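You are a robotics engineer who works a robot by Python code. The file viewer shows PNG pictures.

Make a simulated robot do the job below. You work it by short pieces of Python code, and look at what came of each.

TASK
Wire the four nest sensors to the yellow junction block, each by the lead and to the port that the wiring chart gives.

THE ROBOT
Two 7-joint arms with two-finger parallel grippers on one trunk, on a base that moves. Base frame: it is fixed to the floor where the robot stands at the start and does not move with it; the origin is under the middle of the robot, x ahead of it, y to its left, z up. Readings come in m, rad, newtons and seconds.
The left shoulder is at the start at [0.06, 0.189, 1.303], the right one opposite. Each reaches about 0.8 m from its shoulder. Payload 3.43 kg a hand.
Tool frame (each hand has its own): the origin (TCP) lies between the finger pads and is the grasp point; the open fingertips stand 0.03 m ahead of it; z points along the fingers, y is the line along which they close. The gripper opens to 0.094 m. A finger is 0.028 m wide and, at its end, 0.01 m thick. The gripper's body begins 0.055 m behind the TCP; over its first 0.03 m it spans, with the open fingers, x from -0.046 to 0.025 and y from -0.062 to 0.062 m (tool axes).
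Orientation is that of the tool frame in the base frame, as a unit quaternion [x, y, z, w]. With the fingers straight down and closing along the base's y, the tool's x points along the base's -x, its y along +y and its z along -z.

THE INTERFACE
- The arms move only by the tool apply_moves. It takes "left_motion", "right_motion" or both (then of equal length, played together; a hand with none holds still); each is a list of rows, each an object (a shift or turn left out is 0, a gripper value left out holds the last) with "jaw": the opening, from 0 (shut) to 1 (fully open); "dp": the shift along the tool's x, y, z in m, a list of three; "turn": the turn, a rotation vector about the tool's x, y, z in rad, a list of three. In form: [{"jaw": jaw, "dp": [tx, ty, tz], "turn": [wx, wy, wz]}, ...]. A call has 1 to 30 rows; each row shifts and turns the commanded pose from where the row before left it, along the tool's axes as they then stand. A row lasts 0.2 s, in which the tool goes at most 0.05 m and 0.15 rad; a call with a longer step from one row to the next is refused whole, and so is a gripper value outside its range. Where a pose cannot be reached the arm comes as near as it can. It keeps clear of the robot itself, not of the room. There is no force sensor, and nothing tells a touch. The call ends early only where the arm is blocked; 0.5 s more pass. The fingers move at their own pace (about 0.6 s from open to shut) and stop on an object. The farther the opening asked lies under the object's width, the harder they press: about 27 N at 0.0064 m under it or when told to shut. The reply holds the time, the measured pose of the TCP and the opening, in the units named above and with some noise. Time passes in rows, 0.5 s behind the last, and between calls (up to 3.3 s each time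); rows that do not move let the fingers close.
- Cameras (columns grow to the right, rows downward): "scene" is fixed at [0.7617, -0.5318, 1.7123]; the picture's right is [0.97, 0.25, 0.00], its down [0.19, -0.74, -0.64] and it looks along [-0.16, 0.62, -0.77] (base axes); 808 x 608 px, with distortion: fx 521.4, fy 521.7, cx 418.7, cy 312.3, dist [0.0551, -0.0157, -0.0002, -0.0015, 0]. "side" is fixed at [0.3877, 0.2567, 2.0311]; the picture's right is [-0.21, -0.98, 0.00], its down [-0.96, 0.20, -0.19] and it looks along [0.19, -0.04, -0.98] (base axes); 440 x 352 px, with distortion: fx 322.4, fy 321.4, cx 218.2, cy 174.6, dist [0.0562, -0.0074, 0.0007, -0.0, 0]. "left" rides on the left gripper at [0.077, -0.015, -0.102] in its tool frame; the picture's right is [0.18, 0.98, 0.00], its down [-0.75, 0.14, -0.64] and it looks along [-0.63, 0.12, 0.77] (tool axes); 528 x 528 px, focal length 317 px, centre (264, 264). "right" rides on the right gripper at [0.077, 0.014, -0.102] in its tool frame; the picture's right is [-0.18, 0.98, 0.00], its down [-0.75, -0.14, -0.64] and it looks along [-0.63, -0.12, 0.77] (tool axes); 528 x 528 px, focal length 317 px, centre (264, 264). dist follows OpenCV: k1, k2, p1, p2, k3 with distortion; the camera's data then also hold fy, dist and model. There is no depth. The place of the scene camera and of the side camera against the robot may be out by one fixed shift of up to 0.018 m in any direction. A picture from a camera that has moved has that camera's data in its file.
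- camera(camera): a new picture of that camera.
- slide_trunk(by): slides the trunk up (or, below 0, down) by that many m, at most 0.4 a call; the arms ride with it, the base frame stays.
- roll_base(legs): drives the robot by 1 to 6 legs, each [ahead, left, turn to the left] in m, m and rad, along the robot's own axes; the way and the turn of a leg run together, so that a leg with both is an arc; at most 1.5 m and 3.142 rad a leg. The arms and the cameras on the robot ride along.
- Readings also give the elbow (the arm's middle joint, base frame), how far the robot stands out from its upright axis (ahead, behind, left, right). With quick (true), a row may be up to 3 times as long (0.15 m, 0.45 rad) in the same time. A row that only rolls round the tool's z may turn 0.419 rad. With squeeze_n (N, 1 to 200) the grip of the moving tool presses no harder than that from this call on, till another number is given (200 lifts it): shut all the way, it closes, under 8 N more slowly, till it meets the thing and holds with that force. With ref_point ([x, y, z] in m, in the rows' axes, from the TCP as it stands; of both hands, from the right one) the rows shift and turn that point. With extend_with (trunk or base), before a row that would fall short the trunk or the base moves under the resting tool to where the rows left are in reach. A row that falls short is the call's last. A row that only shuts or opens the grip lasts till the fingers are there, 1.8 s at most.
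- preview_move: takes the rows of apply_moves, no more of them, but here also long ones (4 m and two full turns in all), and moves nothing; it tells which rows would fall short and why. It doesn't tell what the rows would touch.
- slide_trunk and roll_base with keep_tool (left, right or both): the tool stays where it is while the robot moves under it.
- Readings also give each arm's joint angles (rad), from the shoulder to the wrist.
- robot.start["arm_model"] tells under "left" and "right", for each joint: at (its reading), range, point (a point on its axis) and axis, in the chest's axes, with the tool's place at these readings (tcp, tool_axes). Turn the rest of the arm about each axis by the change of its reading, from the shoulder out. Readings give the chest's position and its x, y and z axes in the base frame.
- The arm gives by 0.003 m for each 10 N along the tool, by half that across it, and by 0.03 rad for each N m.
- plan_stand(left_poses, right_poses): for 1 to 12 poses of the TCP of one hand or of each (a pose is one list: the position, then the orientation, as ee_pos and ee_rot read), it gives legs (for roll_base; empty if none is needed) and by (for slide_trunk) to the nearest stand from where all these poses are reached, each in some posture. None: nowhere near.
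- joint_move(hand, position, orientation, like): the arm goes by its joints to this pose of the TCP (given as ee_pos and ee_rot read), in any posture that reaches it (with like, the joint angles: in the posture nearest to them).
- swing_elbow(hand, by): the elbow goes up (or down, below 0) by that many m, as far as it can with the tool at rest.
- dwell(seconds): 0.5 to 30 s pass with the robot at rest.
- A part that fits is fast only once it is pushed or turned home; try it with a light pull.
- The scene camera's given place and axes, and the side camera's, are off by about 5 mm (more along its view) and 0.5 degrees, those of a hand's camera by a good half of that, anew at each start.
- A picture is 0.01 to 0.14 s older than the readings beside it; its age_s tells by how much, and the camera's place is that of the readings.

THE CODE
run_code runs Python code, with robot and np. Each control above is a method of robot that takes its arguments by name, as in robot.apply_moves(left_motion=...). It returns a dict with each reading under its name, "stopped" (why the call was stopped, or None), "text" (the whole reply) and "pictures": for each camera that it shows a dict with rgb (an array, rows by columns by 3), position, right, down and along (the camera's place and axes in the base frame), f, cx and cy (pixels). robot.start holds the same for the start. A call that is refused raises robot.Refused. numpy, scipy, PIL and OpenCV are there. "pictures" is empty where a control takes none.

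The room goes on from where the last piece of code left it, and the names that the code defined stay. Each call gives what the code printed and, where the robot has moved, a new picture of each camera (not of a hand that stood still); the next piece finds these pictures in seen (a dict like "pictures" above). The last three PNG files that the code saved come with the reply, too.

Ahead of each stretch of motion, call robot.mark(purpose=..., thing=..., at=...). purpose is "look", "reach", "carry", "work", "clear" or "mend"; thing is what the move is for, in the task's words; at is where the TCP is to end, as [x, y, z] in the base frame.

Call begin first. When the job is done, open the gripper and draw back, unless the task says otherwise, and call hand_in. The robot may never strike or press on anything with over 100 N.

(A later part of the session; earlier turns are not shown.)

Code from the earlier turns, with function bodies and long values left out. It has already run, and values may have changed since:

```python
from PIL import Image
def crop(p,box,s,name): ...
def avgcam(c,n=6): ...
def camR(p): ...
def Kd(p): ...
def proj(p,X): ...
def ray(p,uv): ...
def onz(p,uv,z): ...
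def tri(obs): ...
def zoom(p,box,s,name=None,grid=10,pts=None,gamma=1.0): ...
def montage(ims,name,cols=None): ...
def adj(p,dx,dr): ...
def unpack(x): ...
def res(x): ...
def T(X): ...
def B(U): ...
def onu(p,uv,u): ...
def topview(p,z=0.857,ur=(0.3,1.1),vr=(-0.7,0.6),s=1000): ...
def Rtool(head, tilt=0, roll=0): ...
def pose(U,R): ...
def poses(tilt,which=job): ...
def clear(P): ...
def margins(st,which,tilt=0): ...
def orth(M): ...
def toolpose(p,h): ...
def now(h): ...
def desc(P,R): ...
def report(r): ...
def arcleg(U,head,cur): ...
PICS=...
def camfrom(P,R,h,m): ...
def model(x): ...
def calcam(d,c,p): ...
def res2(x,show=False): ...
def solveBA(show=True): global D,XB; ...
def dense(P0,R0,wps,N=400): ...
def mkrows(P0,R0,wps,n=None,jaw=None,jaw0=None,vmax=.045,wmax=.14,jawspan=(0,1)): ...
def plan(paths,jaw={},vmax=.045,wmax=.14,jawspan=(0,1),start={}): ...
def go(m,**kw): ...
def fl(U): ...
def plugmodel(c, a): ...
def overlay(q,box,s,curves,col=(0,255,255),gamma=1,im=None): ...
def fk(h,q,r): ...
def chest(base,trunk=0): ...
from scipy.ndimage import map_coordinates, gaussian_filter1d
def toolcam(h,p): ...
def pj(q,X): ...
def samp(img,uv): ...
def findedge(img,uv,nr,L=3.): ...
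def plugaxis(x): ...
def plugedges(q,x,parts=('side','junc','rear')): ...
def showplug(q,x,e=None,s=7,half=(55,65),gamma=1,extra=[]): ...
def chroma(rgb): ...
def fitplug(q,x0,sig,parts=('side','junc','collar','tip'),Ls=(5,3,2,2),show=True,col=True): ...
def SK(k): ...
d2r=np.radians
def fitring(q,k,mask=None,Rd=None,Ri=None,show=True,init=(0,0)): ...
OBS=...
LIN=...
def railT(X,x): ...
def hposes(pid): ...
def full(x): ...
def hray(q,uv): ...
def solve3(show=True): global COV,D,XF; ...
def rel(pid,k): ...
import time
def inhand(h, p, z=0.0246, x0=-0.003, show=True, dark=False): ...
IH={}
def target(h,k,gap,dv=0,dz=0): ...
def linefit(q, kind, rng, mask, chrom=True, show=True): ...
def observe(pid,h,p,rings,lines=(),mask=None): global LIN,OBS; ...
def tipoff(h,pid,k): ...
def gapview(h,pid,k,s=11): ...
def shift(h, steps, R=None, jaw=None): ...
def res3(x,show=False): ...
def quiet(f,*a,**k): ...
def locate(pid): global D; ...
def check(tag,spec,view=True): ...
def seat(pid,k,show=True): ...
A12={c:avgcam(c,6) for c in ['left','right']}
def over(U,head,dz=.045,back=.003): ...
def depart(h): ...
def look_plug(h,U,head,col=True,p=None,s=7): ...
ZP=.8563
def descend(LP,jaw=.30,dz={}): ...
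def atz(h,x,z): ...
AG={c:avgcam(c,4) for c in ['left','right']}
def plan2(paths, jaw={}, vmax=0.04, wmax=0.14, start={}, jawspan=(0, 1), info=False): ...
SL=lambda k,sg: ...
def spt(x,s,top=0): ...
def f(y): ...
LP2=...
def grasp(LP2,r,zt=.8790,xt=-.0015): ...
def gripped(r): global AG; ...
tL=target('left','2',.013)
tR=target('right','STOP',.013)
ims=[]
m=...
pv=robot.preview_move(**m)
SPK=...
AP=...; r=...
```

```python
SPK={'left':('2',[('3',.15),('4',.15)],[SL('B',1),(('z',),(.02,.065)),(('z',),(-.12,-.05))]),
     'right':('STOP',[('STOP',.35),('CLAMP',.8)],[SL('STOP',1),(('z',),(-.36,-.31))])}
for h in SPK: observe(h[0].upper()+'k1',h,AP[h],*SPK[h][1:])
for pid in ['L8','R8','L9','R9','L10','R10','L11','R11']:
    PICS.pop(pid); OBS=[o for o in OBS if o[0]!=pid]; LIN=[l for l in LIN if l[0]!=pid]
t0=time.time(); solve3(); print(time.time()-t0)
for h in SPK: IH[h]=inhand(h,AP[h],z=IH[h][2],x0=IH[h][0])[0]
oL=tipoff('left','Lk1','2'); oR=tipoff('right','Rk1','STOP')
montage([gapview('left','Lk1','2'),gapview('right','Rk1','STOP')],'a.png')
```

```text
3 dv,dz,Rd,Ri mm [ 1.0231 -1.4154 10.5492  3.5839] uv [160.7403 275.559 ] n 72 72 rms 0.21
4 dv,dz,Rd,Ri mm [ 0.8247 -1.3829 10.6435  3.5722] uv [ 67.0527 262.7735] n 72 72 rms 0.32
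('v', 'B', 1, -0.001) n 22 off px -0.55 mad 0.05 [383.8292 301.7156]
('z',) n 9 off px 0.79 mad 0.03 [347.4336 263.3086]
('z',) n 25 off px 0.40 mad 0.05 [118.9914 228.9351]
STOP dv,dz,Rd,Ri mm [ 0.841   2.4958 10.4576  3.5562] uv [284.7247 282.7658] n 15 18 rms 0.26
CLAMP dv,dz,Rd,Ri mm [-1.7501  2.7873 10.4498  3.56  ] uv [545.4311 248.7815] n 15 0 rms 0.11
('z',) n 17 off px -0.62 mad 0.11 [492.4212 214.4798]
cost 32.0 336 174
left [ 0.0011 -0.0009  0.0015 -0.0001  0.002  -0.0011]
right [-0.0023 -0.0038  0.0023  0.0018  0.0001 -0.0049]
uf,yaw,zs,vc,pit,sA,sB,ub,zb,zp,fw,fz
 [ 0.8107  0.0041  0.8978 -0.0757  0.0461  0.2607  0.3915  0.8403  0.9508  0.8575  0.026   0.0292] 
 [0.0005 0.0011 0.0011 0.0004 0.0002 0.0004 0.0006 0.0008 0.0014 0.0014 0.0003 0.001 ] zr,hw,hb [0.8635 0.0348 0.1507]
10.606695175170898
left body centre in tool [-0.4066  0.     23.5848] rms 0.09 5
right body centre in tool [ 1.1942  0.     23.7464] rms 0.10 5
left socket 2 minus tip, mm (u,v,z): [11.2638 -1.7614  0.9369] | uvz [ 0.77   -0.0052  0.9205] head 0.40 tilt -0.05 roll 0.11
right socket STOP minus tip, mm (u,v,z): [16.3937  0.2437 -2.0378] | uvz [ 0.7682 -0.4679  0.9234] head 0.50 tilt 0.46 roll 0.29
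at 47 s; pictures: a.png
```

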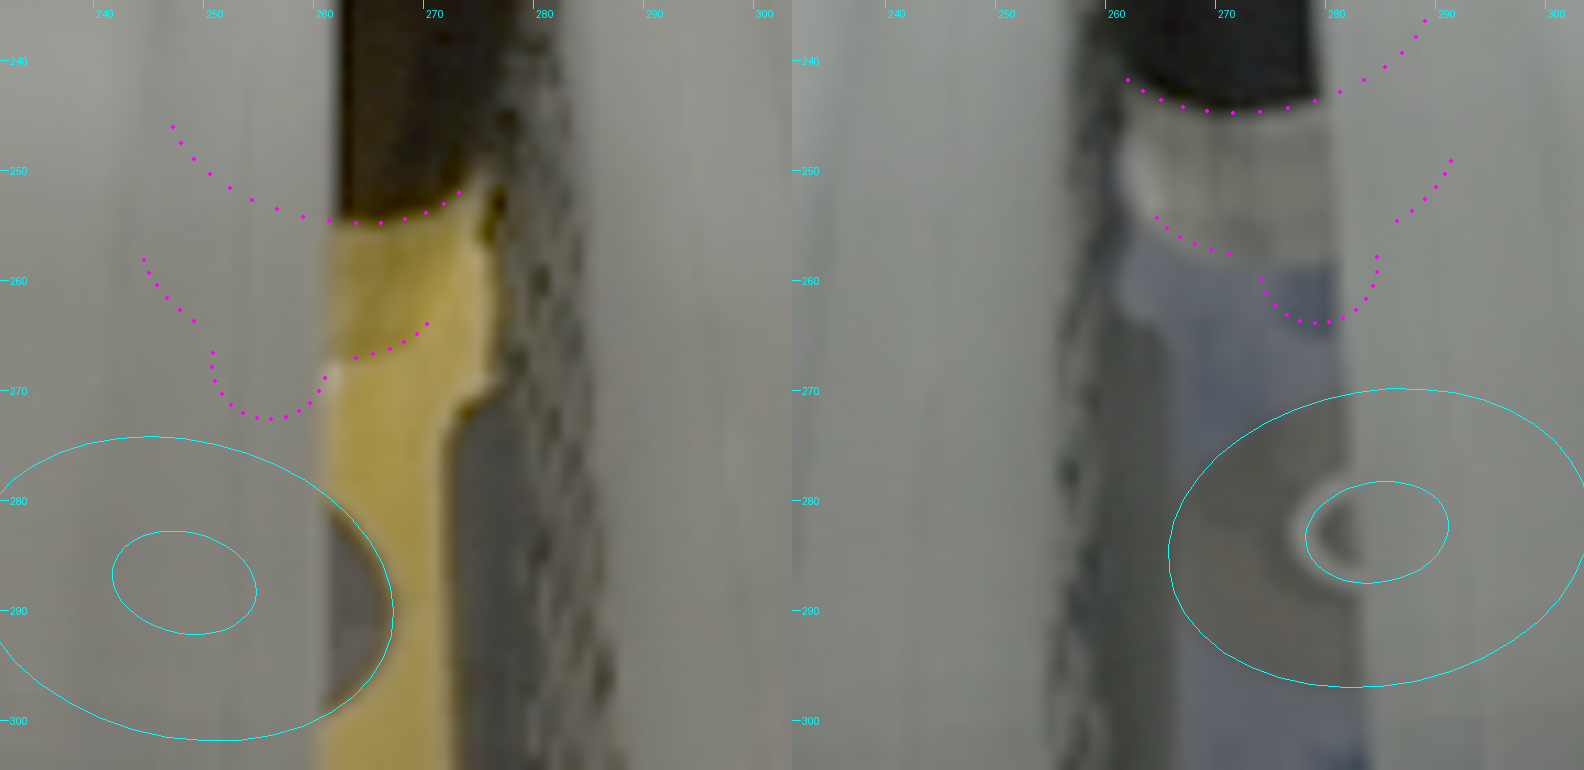

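```python
BIAS={'left':np.array([0,.00035,-.0004]),'right':np.array([0,-.0002,-.0004])}
def align(tag,spec,gap=.0025):
    paths={};st={}
    for h,(k,_,_) in spec.items():
        U,R=target(h,k,gap,-BIAS[h][1],-BIAS[h][2]); st[h]=D['tool'][h[0].upper()+tag]; U0=T(st[h][0])
        paths[h]=[(np.array([U0[0]*.4+U[0]*.6,U[1],U[2]]),R),(U,R)]
    return plan2(paths,vmax=.007,start=st)
m=align('k1',SPK); print(len(m['left_motion']))
r=go(m); o=check('k2',SPK)
```

```text
4
stopped: None t 48.5 base [0.2882, -0.0064, 0.386] trunk [-0.874, 0.116]
left uvz [ 0.7787 -0.005   0.9211] head 0.03 tilt -0.14 roll -0.42 read [ 0.7767 -0.0059  0.9209] grip 0.0132 q [-0.133, 0.986, 0.651, 0.967, 0.016, 0.539, 0.138]
right uvz [ 0.7832 -0.468   0.9222] head 0.42 tilt -0.12 roll -0.09 read [ 0.7834 -0.4663  0.9226] grip 0.0129 q [0.3, 1.236, 0.215, 1.112, -0.005, 0.579, -0.323]
Lk2 shift [-0.4283 -1.5344 -0.1453] cost 2.6 13
left body centre in tool [-0.4015  0.     23.5848] rms 0.09 5
left socket 2 minus tip, mm (u,v,z): [ 3.6075 -0.1686  0.5338] | uvz [ 0.7777 -0.0063  0.921 ] head -0.06 tilt -0.14 roll -0.41
Rk2 shift [-0.0904  0.197  -0.2342] cost 2.1 12
right body centre in tool [ 1.0441  0.     23.7464] rms 0.11 5
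right socket STOP minus tip, mm (u,v,z): [ 1.4618  0.3534 -0.2723] | uvz [ 0.7832 -0.4678  0.9219] head 0.47 tilt -0.14 roll -0.13
at 48 s; pictures: scene, right, left, side, a.png
```

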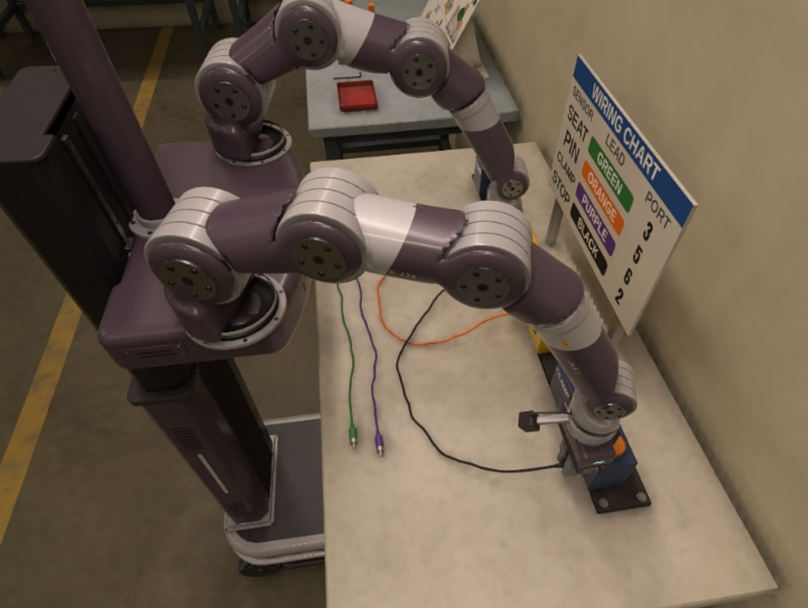

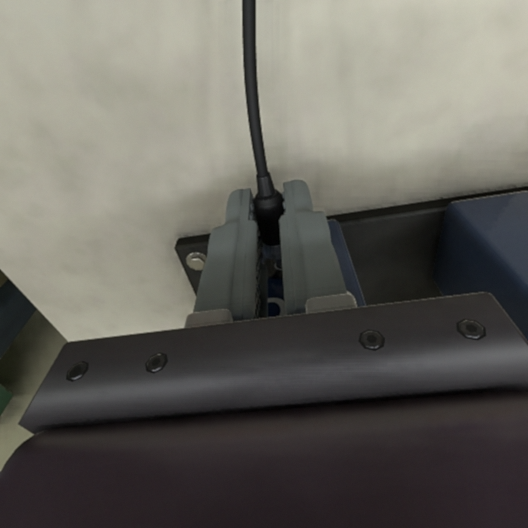

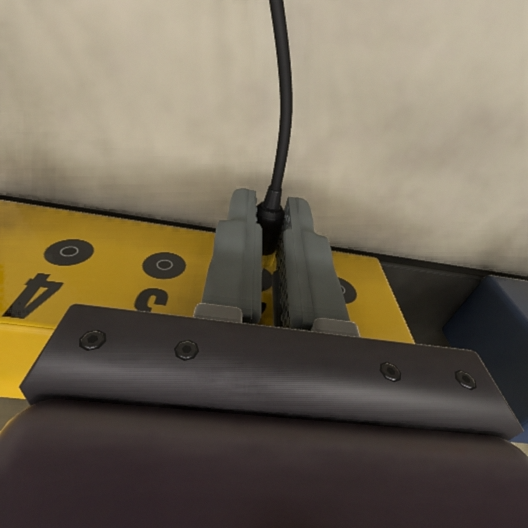

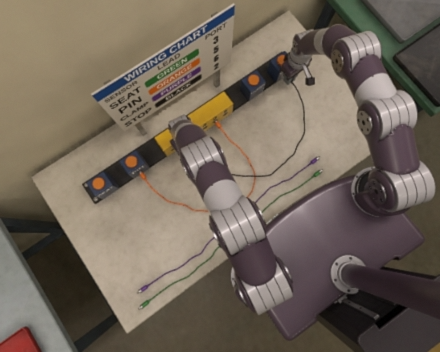

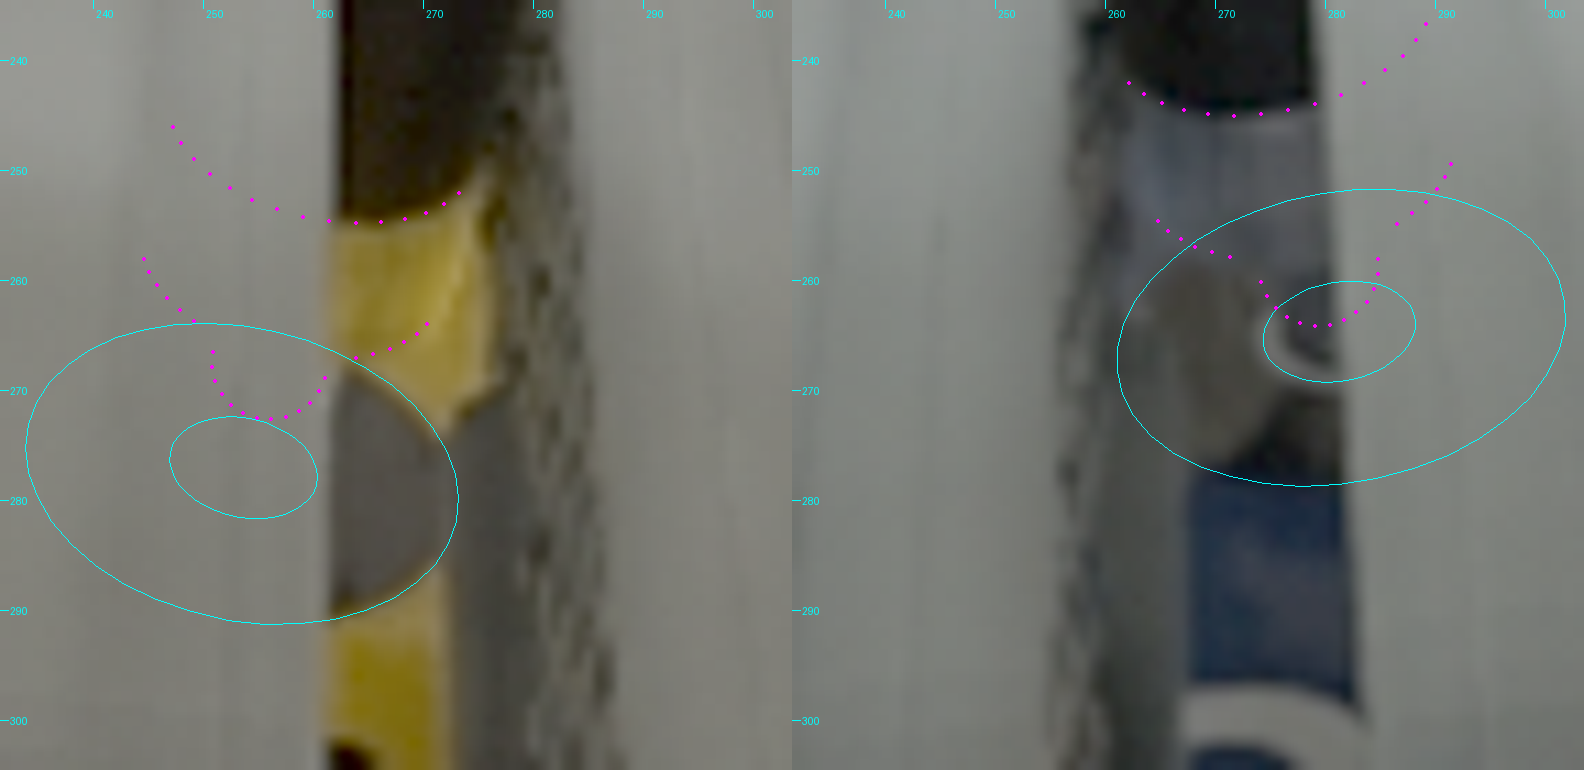

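```python
def enter(o,depth=7.):
    m={}
    for h,v in o.items():
        g=v[0]*1000; c=(v-BIAS[h])*1000; a=min(g*.5,1.2); rest=(g+depth-a)/4
        m[h+'_motion']=shift(h,[(a,c[1]*.8,c[2]*.8)]+[(rest,0,0)]*4)
    return m
def press(hs,d=9.5):
    return {h+'_motion':shift(h,[(d*f,0,0) for f in (.2,.24,.24,.2,.12)]) for h in hs}
robot.mark(purpose='work',thing='black plugs into port 2 and sensor STOP',at=fl(target('right','STOP',-.0085)[0]))
r=go(enter(o)); o2=check('k3',SPK)
if all(v[0]<-.0018 for v in o2.values()):
    r=go(press(SPK)); o3=check('k4',SPK); print(r['chest position'])
    for h in SPK: seat(h[0].upper()+'k4',SPK[h][0])
```

```text
stopped: None t 49.7 base [0.288, -0.0065, 0.386] trunk [-0.874, 0.116]
left uvz [ 0.7837 -0.0067  0.9235] head 0.06 tilt -0.67 roll -0.41 read [ 0.7845 -0.0061  0.9229] grip 0.0132 q [-0.131, 1.026, 0.613, 0.925, 0.016, 0.59, 0.138]
right uvz [ 0.7879 -0.4662  0.9244] head 0.42 tilt -0.53 roll -0.01 read [ 0.7875 -0.4653  0.9219] grip 0.0129 q [0.293, 1.269, 0.192, 1.068, -0.007, 0.62, -0.312]
Lk3 shift [ 0.7584 -0.1223 -0.185 ] cost 1.2 13
left body centre in tool [-0.3803  0.     23.5848] rms 0.08 5
left socket 2 minus tip, mm (u,v,z): [-2.767   0.5979 -1.5621] | uvz [ 0.7844 -0.0071  0.9233] head -0.01 tilt -0.65 roll -0.36
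Rk3 shift [-1.5438 -2.2601  0.252 ] cost 11.0 12
right body centre in tool [ 1.0874  0.     23.7464] rms 0.08 5
right socket STOP minus tip, mm (u,v,z): [-0.6916  0.1721 -2.7894] | uvz [ 0.7856 -0.4676  0.9246] head 0.40 tilt -0.55 roll 0.04
at 50 s; pictures: scene, right, left, side, a.png
```

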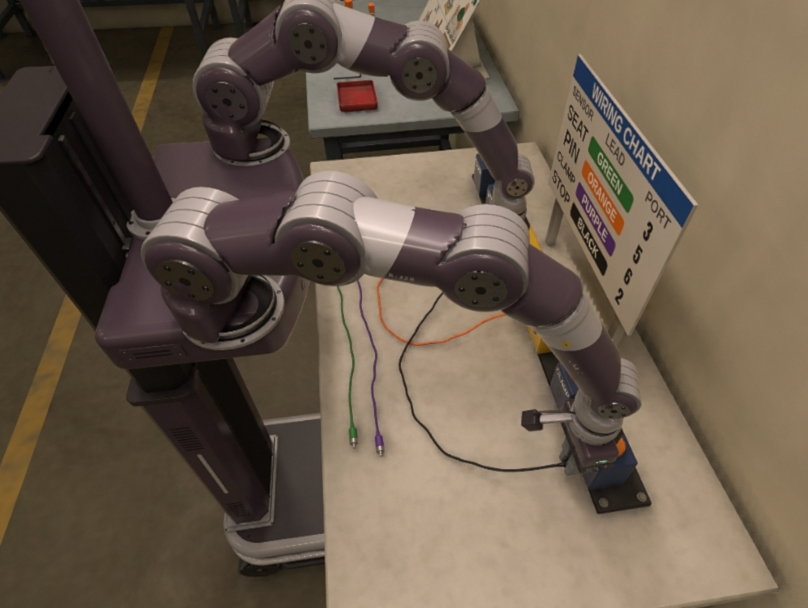

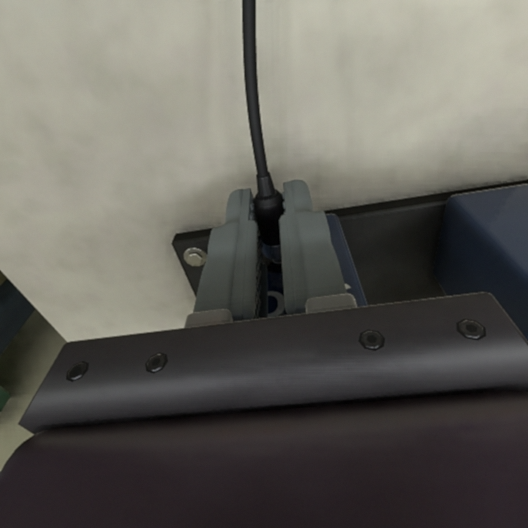

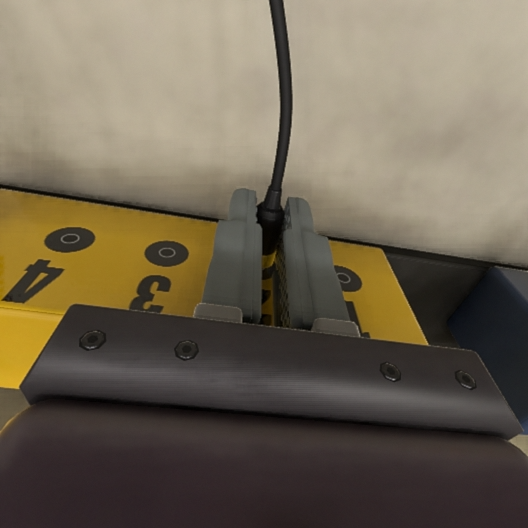

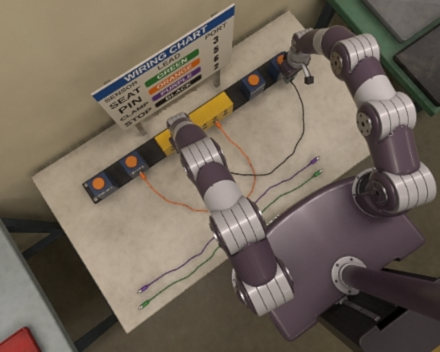

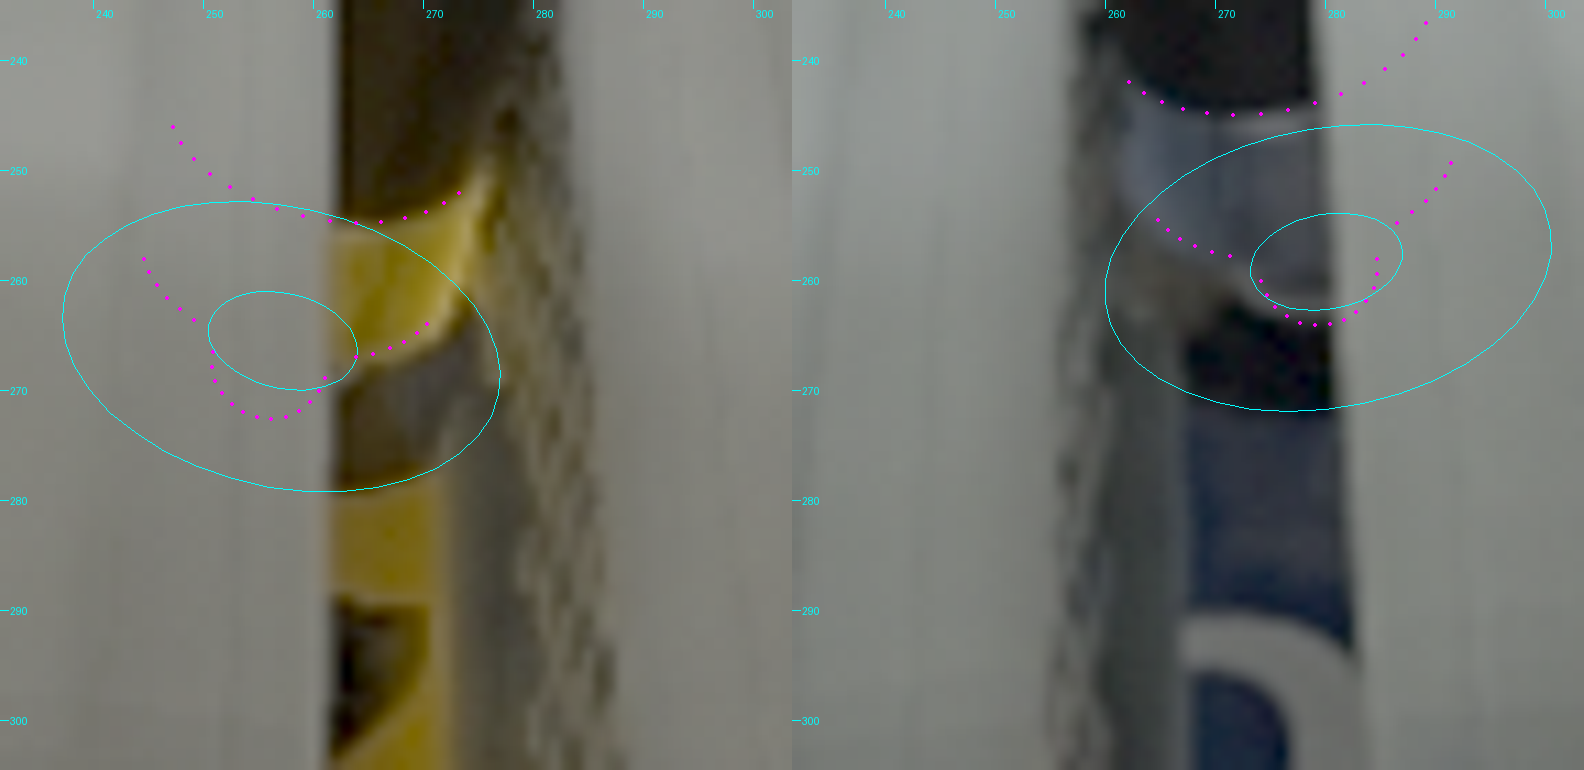

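```python
SPK['right']=('STOP',[('STOP',.4)],[SL('STOP',1),(('z',),(-.36,-.31))])
o2=check('k3',SPK,view=False)
r=go(press(SPK)); print(r['chest position'])
SPK['right']=('STOP',[],[SL('STOP',1),(('z',),(-.36,-.31))])
o3=check('k4',SPK)
for h in SPK: seat(h[0].upper()+'k4',SPK[h][0])
```

```text
Lk3 shift [ 0.7515 -0.1238 -0.1798] cost 1.2 13
left body centre in tool [-0.3826  0.     23.5848] rms 0.08 5
left socket 2 minus tip, mm (u,v,z): [-2.7617  0.5956 -1.5666] | uvz [ 0.7844 -0.0071  0.9233] head -0.00 tilt -0.66 roll -0.37
Rk3 shift [-0.6783 -2.0966 -1.023 ] cost 3.1 10
right body centre in tool [ 1.0906  0.     23.7464] rms 0.12 5
right socket STOP minus tip, mm (u,v,z): [-1.5502  0.3799 -1.5178] | uvz [ 0.7865 -0.4678  0.9234] head 0.42 tilt -0.54 roll -0.01
stopped: None t 50.9 base [0.2881, -0.0064, 0.386] trunk [-0.874, 0.116]
left uvz [ 0.7886 -0.0053  0.9232] head 0.01 tilt -0.91 roll -0.31 read [ 0.7903 -0.0066  0.9241] grip 0.0132 q [-0.127, 1.061, 0.585, 0.892, 0.017, 0.62, 0.133]
right uvz [ 0.7933 -0.4666  0.9229] head 0.20 tilt -1.08 roll -0.01 read [ 0.7936 -0.4647  0.9235] grip 0.0129 q [0.288, 1.309, 0.166, 1.016, -0.01, 0.67, -0.3]
[0.2846, -0.0113, 1.2994]
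Lk4 shift [ 1.3804 -1.2334  0.209 ] cost 2.4 13
left body centre in tool [-0.354   0.     23.5848] rms 0.08 5
left socket 2 minus tip, mm (u,v,z): [-7.6674  0.5635 -1.5493] | uvz [ 0.7894 -0.007   0.9234] head -0.04 tilt -0.89 roll -0.29
Rk4 shift [-0.0724 -0.8543 -0.3206] cost 0.6 8
right body centre in tool [ 1.0879  0.     23.7464] rms 0.07 5
right socket STOP minus tip, mm (u,v,z): [-7.7949  0.0671 -0.4349] | uvz [ 0.7929 -0.4674  0.9225] head 0.21 tilt -1.09 roll -0.02
Lk4 2 junction -7.72 collar front 0.83 disc edge 0.11 mm (rel. to face)
Rk4 STOP junction -8.32 collar front 0.00 disc edge -0.07 mm (rel. to face)
at 51 s; pictures: scene, right, left, side, a.png
```

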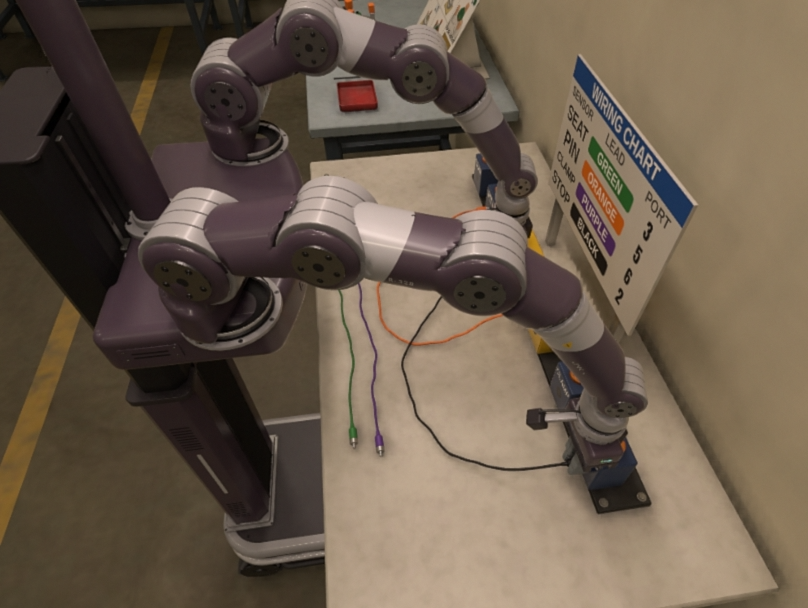

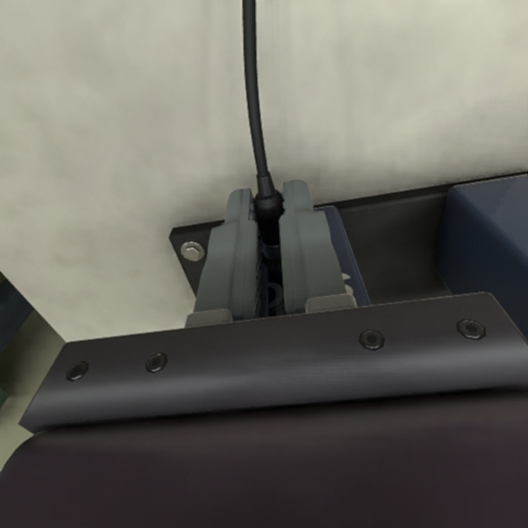

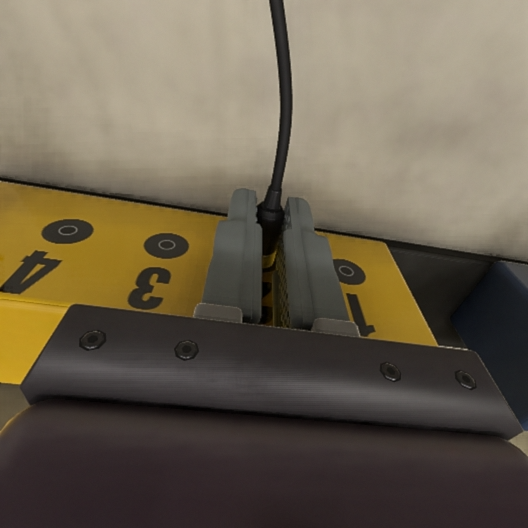

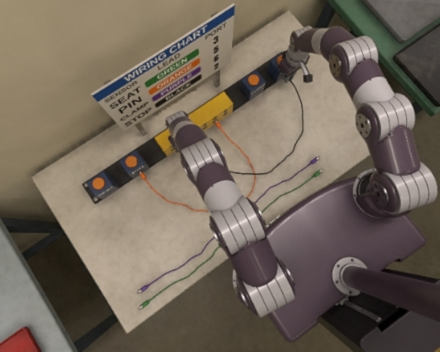

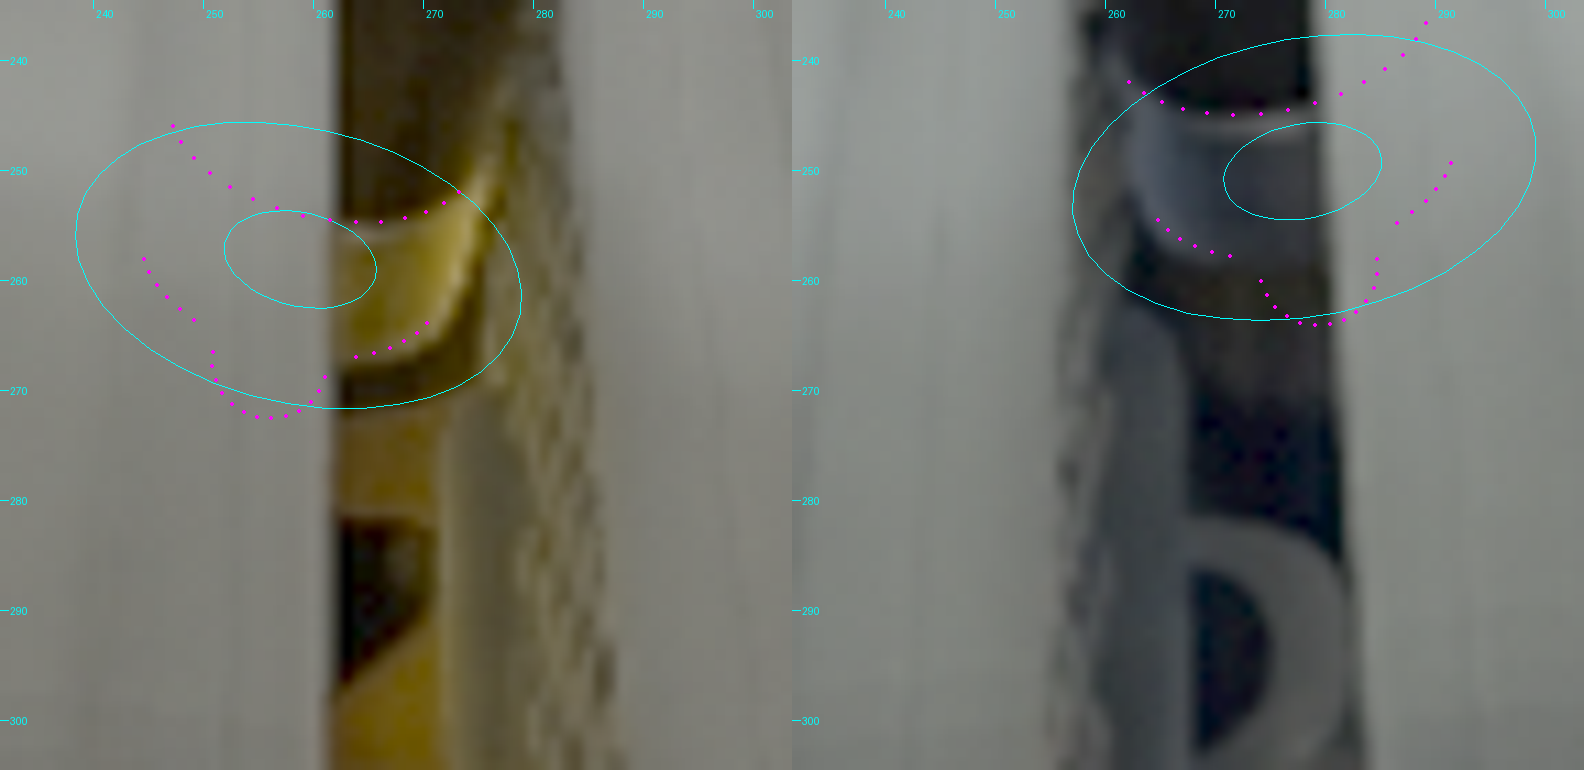

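```python
def pull(dl,dr):
    return {'left_motion':shift('left',[(-dl*f,0,0) for f in (.25,.25,.21,.12,.1,.07)]),'right_motion':shift('right',[(.6,0,0),(.4,0,0)]+[(-(dr+1)*f,0,0) for f in (.27,.31,.27,.15)])}
robot.mark(purpose='work',thing='black plugs, light pull',at=fl(target('right','STOP',-.0085)[0]))
r=go(pull(11.9,11.8)); print(r['chest position'],r['chest axes'][0])
o4=check('k5',SPK)
for h in SPK: seat(h[0].upper()+'k5',SPK[h][0])
```

```text
stopped: None t 52.4 base [0.2885, -0.0062, 0.386] trunk [-0.874, 0.116]
left uvz [ 0.7877 -0.0064  0.9224] head 0.11 tilt 0.24 roll -0.42 read [ 0.7899 -0.0066  0.9237] grip 0.0132 q [-0.131, 1.012, 0.623, 0.935, 0.014, 0.564, 0.14]
right uvz [ 0.7924 -0.4655  0.9228] head 0.17 tilt -0.02 roll -0.19 read [ 0.7932 -0.4645  0.9231] grip 0.0129 q [0.293, 1.26, 0.197, 1.075, -0.007, 0.606, -0.307]
[0.2916, -0.0083, 1.2997] [0.9253, 0.3793, -0.0032]
Lk5 shift [ 1.3591 -0.0702  0.4394] cost 2.0 13
left body centre in tool [-0.3595  0.     23.5848] rms 0.06 5
left socket 2 minus tip, mm (u,v,z): [-7.6608  0.5723 -1.5562] | uvz [ 0.7889 -0.007   0.9229] head 0.04 tilt 0.26 roll -0.39
Rk5 shift [ 0.2243 -1.6307 -0.3471] cost 1.7 8
right body centre in tool [ 1.042   0.     23.7464] rms 0.16 5
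right socket STOP minus tip, mm (u,v,z): [-7.2872 -0.0978 -0.8755] | uvz [ 0.7919 -0.4671  0.9225] head 0.18 tilt -0.02 roll -0.20
Lk5 2 junction -8.09 collar front 0.72 disc edge 0.17 mm (rel. to face)
Rk5 STOP junction -8.90 collar front -0.53 disc edge 0.01 mm (rel. to face)
at 52 s; pictures: scene, side, a.png
```

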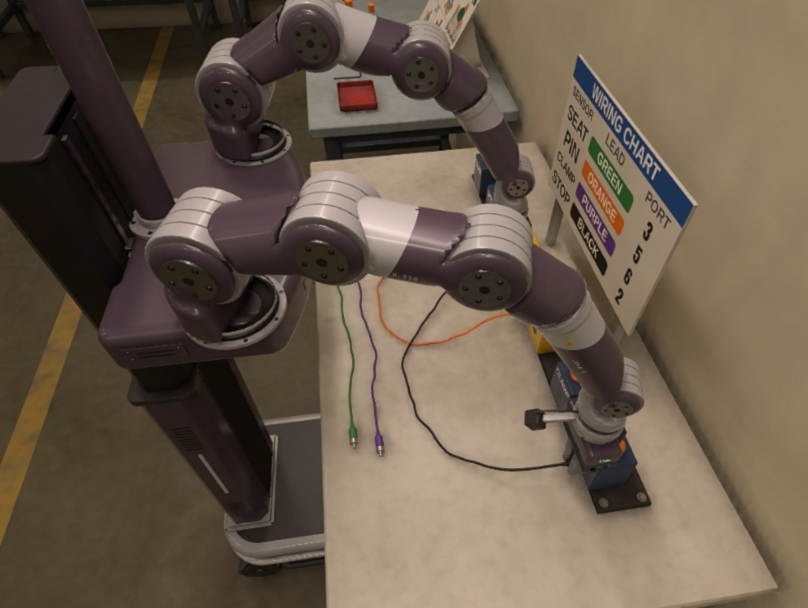

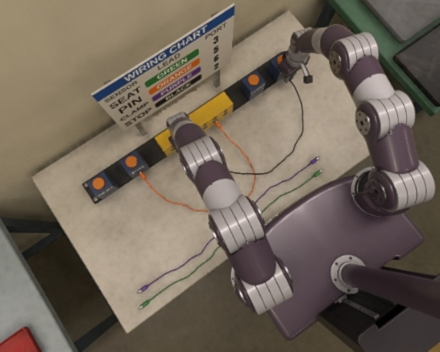

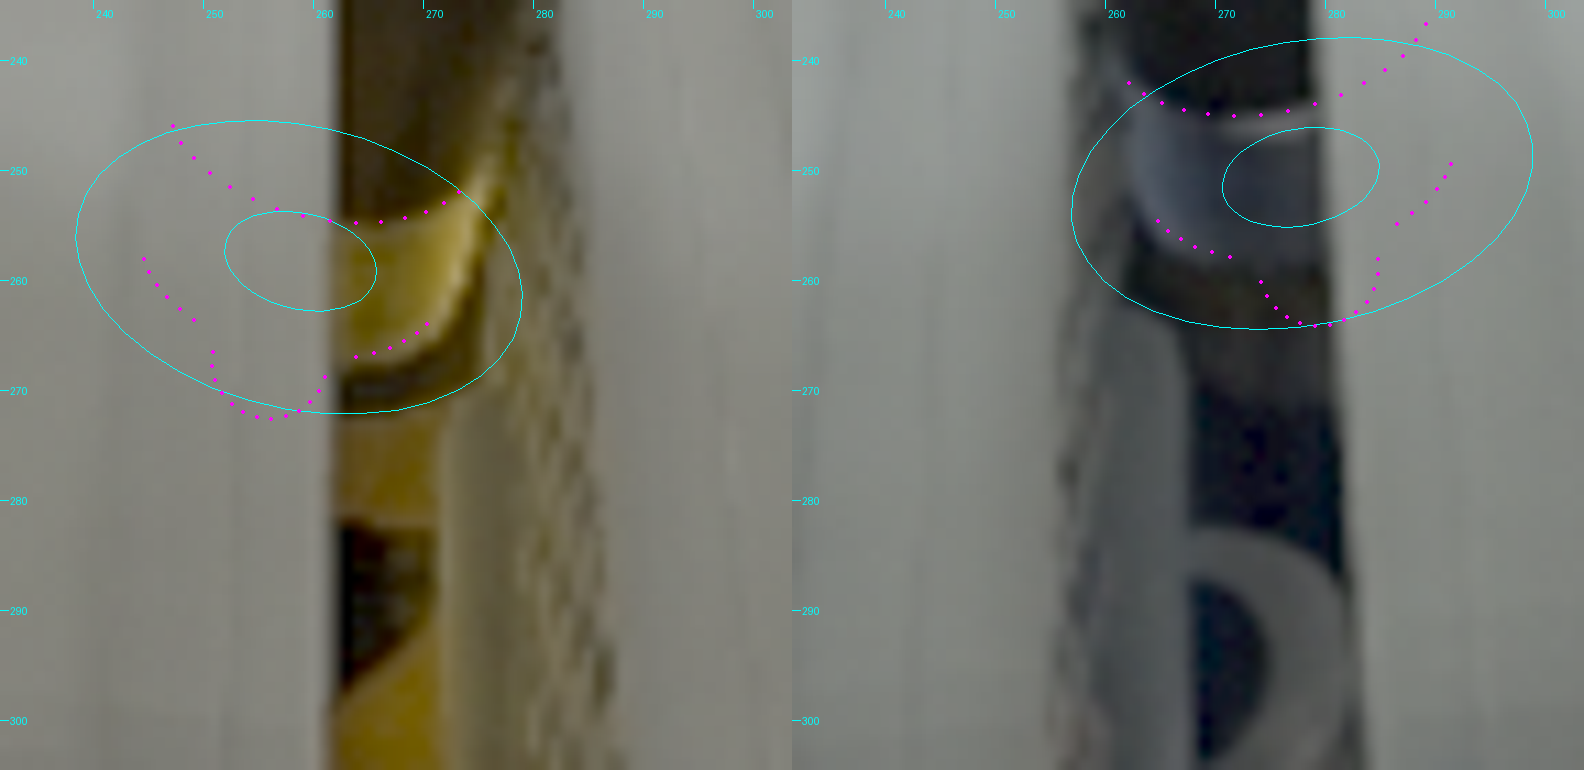

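```python
def release(k):
    m={h+'_motion':[dict(shift(h,[(1.5,0,0)])[0],jaw=.17),{'jaw':.33}] for h in k}
    return go(m)
robot.mark(purpose='clear',thing='black plugs',at=fl(target('right','STOP',-.0085)[0]))
r=release(SPK)
AK={c:avgcam(c,8) for c in ['left','right']}
montage([zoom(AK['left'],(228,185,300,290),10,gamma=.5),zoom(AK['right'],(240,175,312,280),10,gamma=.4)],'a.png')
```

```text
stopped: None t 53.1 base [0.2881, -0.0064, 0.386] trunk [-0.874, 0.116]
left uvz [ 0.7879 -0.0061  0.9224] head 0.10 tilt -0.31 roll -0.27 read [ 0.7877 -0.0067  0.9225] grip 0.0311 q [-0.133, 1.021, 0.614, 0.929, 0.012, 0.579, 0.141]
right uvz [ 0.7924 -0.4653  0.9226] head 0.19 tilt -0.04 roll -0.24 read [ 0.7917 -0.4647  0.921 ] grip 0.031 q [0.291, 1.265, 0.197, 1.07, -0.007, 0.607, -0.305]
at 53 s; pictures: scene, right, left, side, a.png
```

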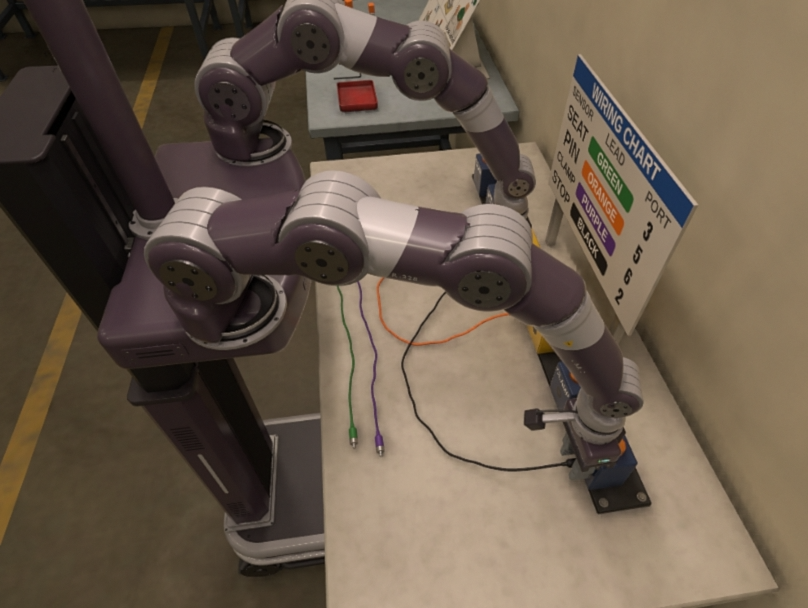

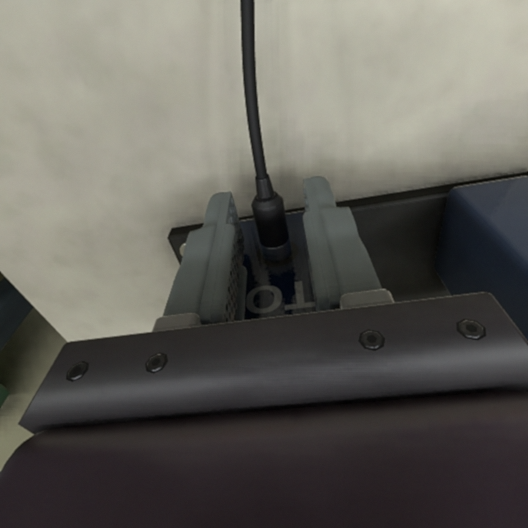

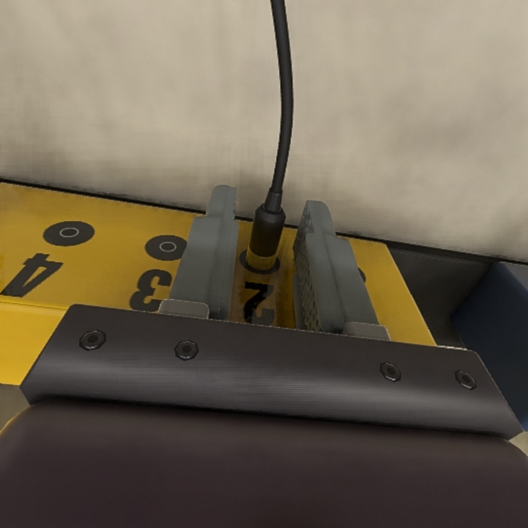

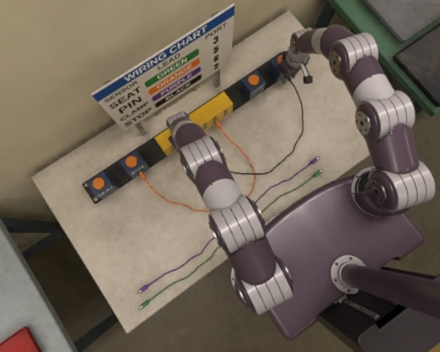

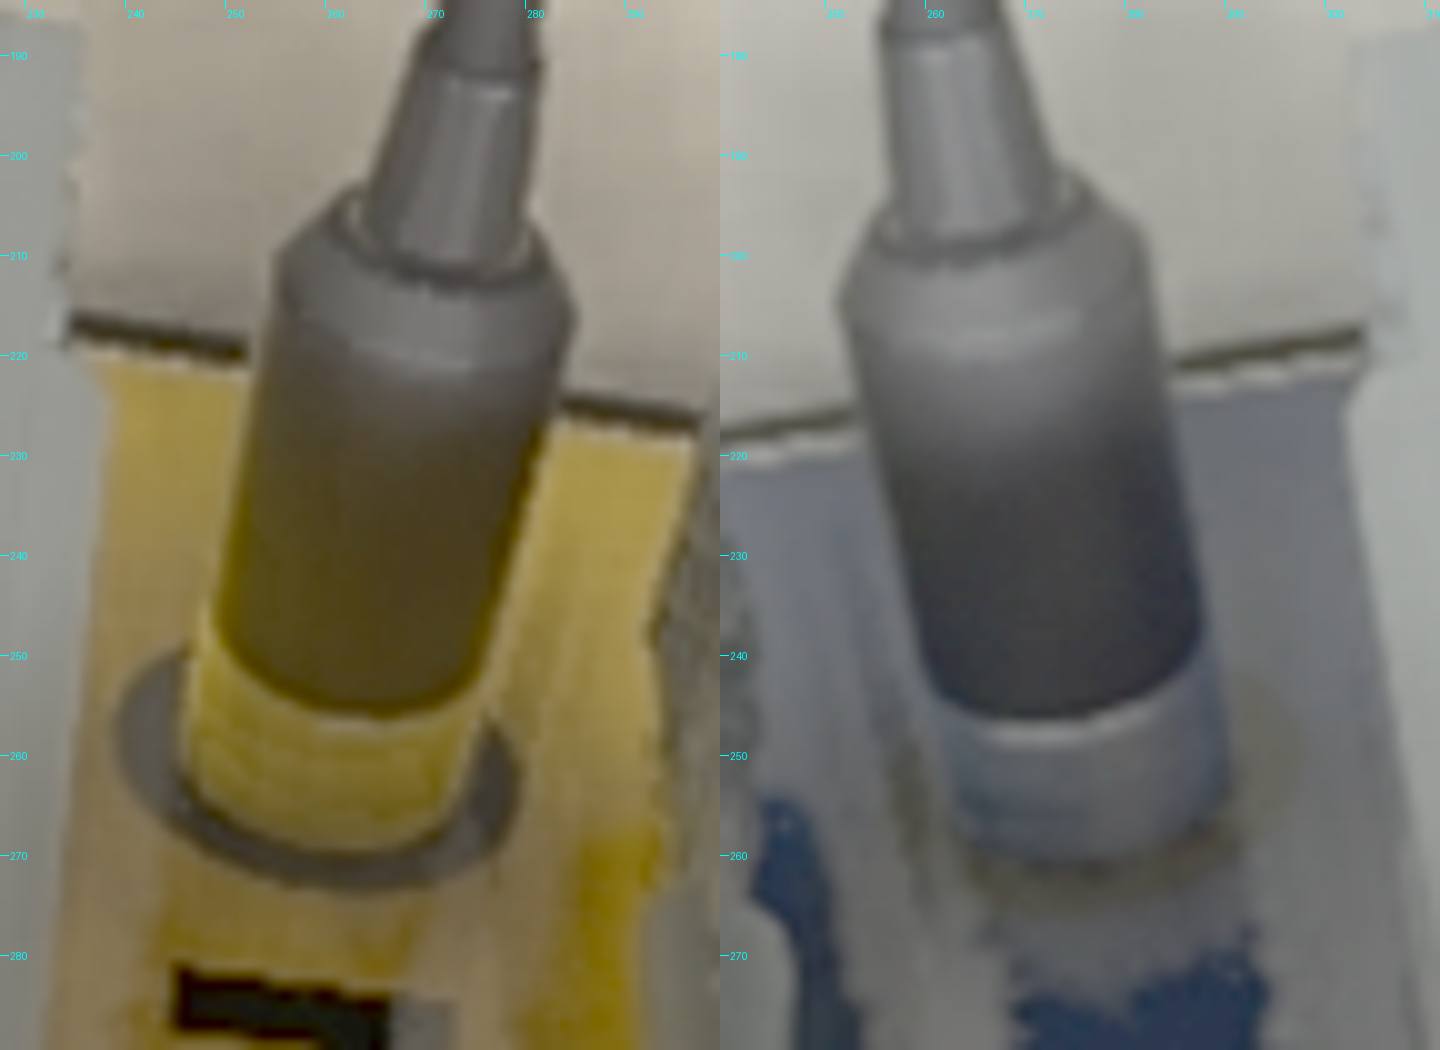

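```python
def chrview(p,box,s=10):
    f=p['rgb'].astype(float); c=(f[...,2]-(f[...,0]+f[...,1])/2)/(f.sum(2)+30); c=c[box[1]:box[3],box[0]:box[2]]
    lo,hi=np.percentile(c,[8,92]); g=np.clip((c-lo)/(hi-lo),0,1)*255
    im=Image.fromarray(g.astype(np.uint8)).convert('RGB'); return im.resize((im.width*s,im.height*s),Image.BICUBIC)
AK['right']=avgcam('right',20)
montage([chrview(AK['right'],(248,232,305,275),14),chrview(A12['left'],(230,242,287,285),14),zoom(AK['right'],(248,232,305,275),14,gamma=.4),zoom(A12['left'],(230,242,287,285),14,gamma=.4)],'a.png',2)
for nm,p,p0,p1 in [('STOP',AK['right'],(263.5,190),(276.5,275)),('5',A12['right'],(266.5,195),(280.5,280)),('PIN',A12['left'],(269.5,200),(256,285)),('2',AK['left'],(273,200),(259.5,285))]:
    ys=np.arange(p0[1],p1[1],.5); xs=np.interp(ys,[p0[1],p1[1]],[p0[0],p1[0]])
    pr=np.mean([samp(p['rgb'].astype(float),np.c_[xs+d,ys]) for d in (-2,-1,0,1,2)],0)
    g=np.linalg.norm(np.gradient(gaussian_filter1d(pr,1,axis=0),axis=0),axis=1)
    pk=[(ys[i]+.25*(g[i-1]-g[i+1])/(g[i-1]-2*g[i]+g[i+1]),g[i]) for i in range(1,len(g)-1) if g[i]>g[i-1] and g[i]>=g[i+1] and g[i]>.9]
    print(nm,[(round(a,1),round(b,1)) for a,b in pk])
```

```text
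STOP [(np.float64(197.8), np.float64(10.9)), (np.float64(201.4), np.float64(11.6)), (np.float64(207.1), np.float64(2.6)), (np.float64(210.4), np.float64(7.9)), (np.float64(213.9), np.float64(2.1)), (np.float64(217.5), np.float64(2.9)), (np.float64(219.1), np.float64(2.7)), (np.float64(246.9), np.float64(17.6)), (np.float64(249.1), np.float64(10.8)), (np.float64(254.7), np.float64(2.0)), (np.float64(260.1), np.float64(2.4)), (np.float64(263.0), np.float64(1.4)), (np.float64(266.3), np.float64(2.2)), (np.float64(273.6), np.float64(2.1))]
5 [(np.float64(201.1), np.float64(1.0)), (np.float64(205.4), np.float64(10.5)), (np.float64(208.1), np.float64(8.4)), (np.float64(216.1), np.float64(12.7)), (np.float64(220.5), np.float64(2.5)), (np.float64(253.2), np.float64(4.6)), (np.float64(259.0), np.float64(2.0)), (np.float64(265.9), np.float64(7.2)), (np.float64(270.4), np.float64(9.8)), (np.float64(276.5), np.float64(1.3))]
PIN [(np.float64(210.0), np.float64(15.5)), (np.float64(212.5), np.float64(12.2)), (np.float64(218.1), np.float64(4.7)), (np.float64(221.5), np.float64(7.6)), (np.float64(227.5), np.float64(7.2)), (np.float64(257.2), np.float64(5.4)), (np.float64(261.5), np.float64(1.0)), (np.float64(263.7), np.float64(2.5)), (np.float64(270.0), np.float64(1.8)), (np.float64(275.6), np.float64(2.2)), (np.float64(283.3), np.float64(1.7))]
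2 [(np.float64(210.6), np.float64(11.1)), (np.float64(213.7), np.float64(12.6)), (np.float64(219.1), np.float64(1.3)), (np.float64(221.9), np.float64(8.6)), (np.float64(228.0), np.float64(1.8)), (np.float64(254.0), np.float64(1.0)), (np.float64(256.4), np.float64(17.1)), (np.float64(258.6), np.float64(5.3)), (np.float64(260.6), np.float64(1.2)), (np.float64(263.4), np.float64(2.4)), (np.float64(269.5), np.float64(9.8)), (np.float64(273.7), np.float64(9.3)), (np.float64(279.4), np.float64(1.3)), (np.float64(282.8), np.float64(15.9))]
at 53 s; pictures: a.png
```

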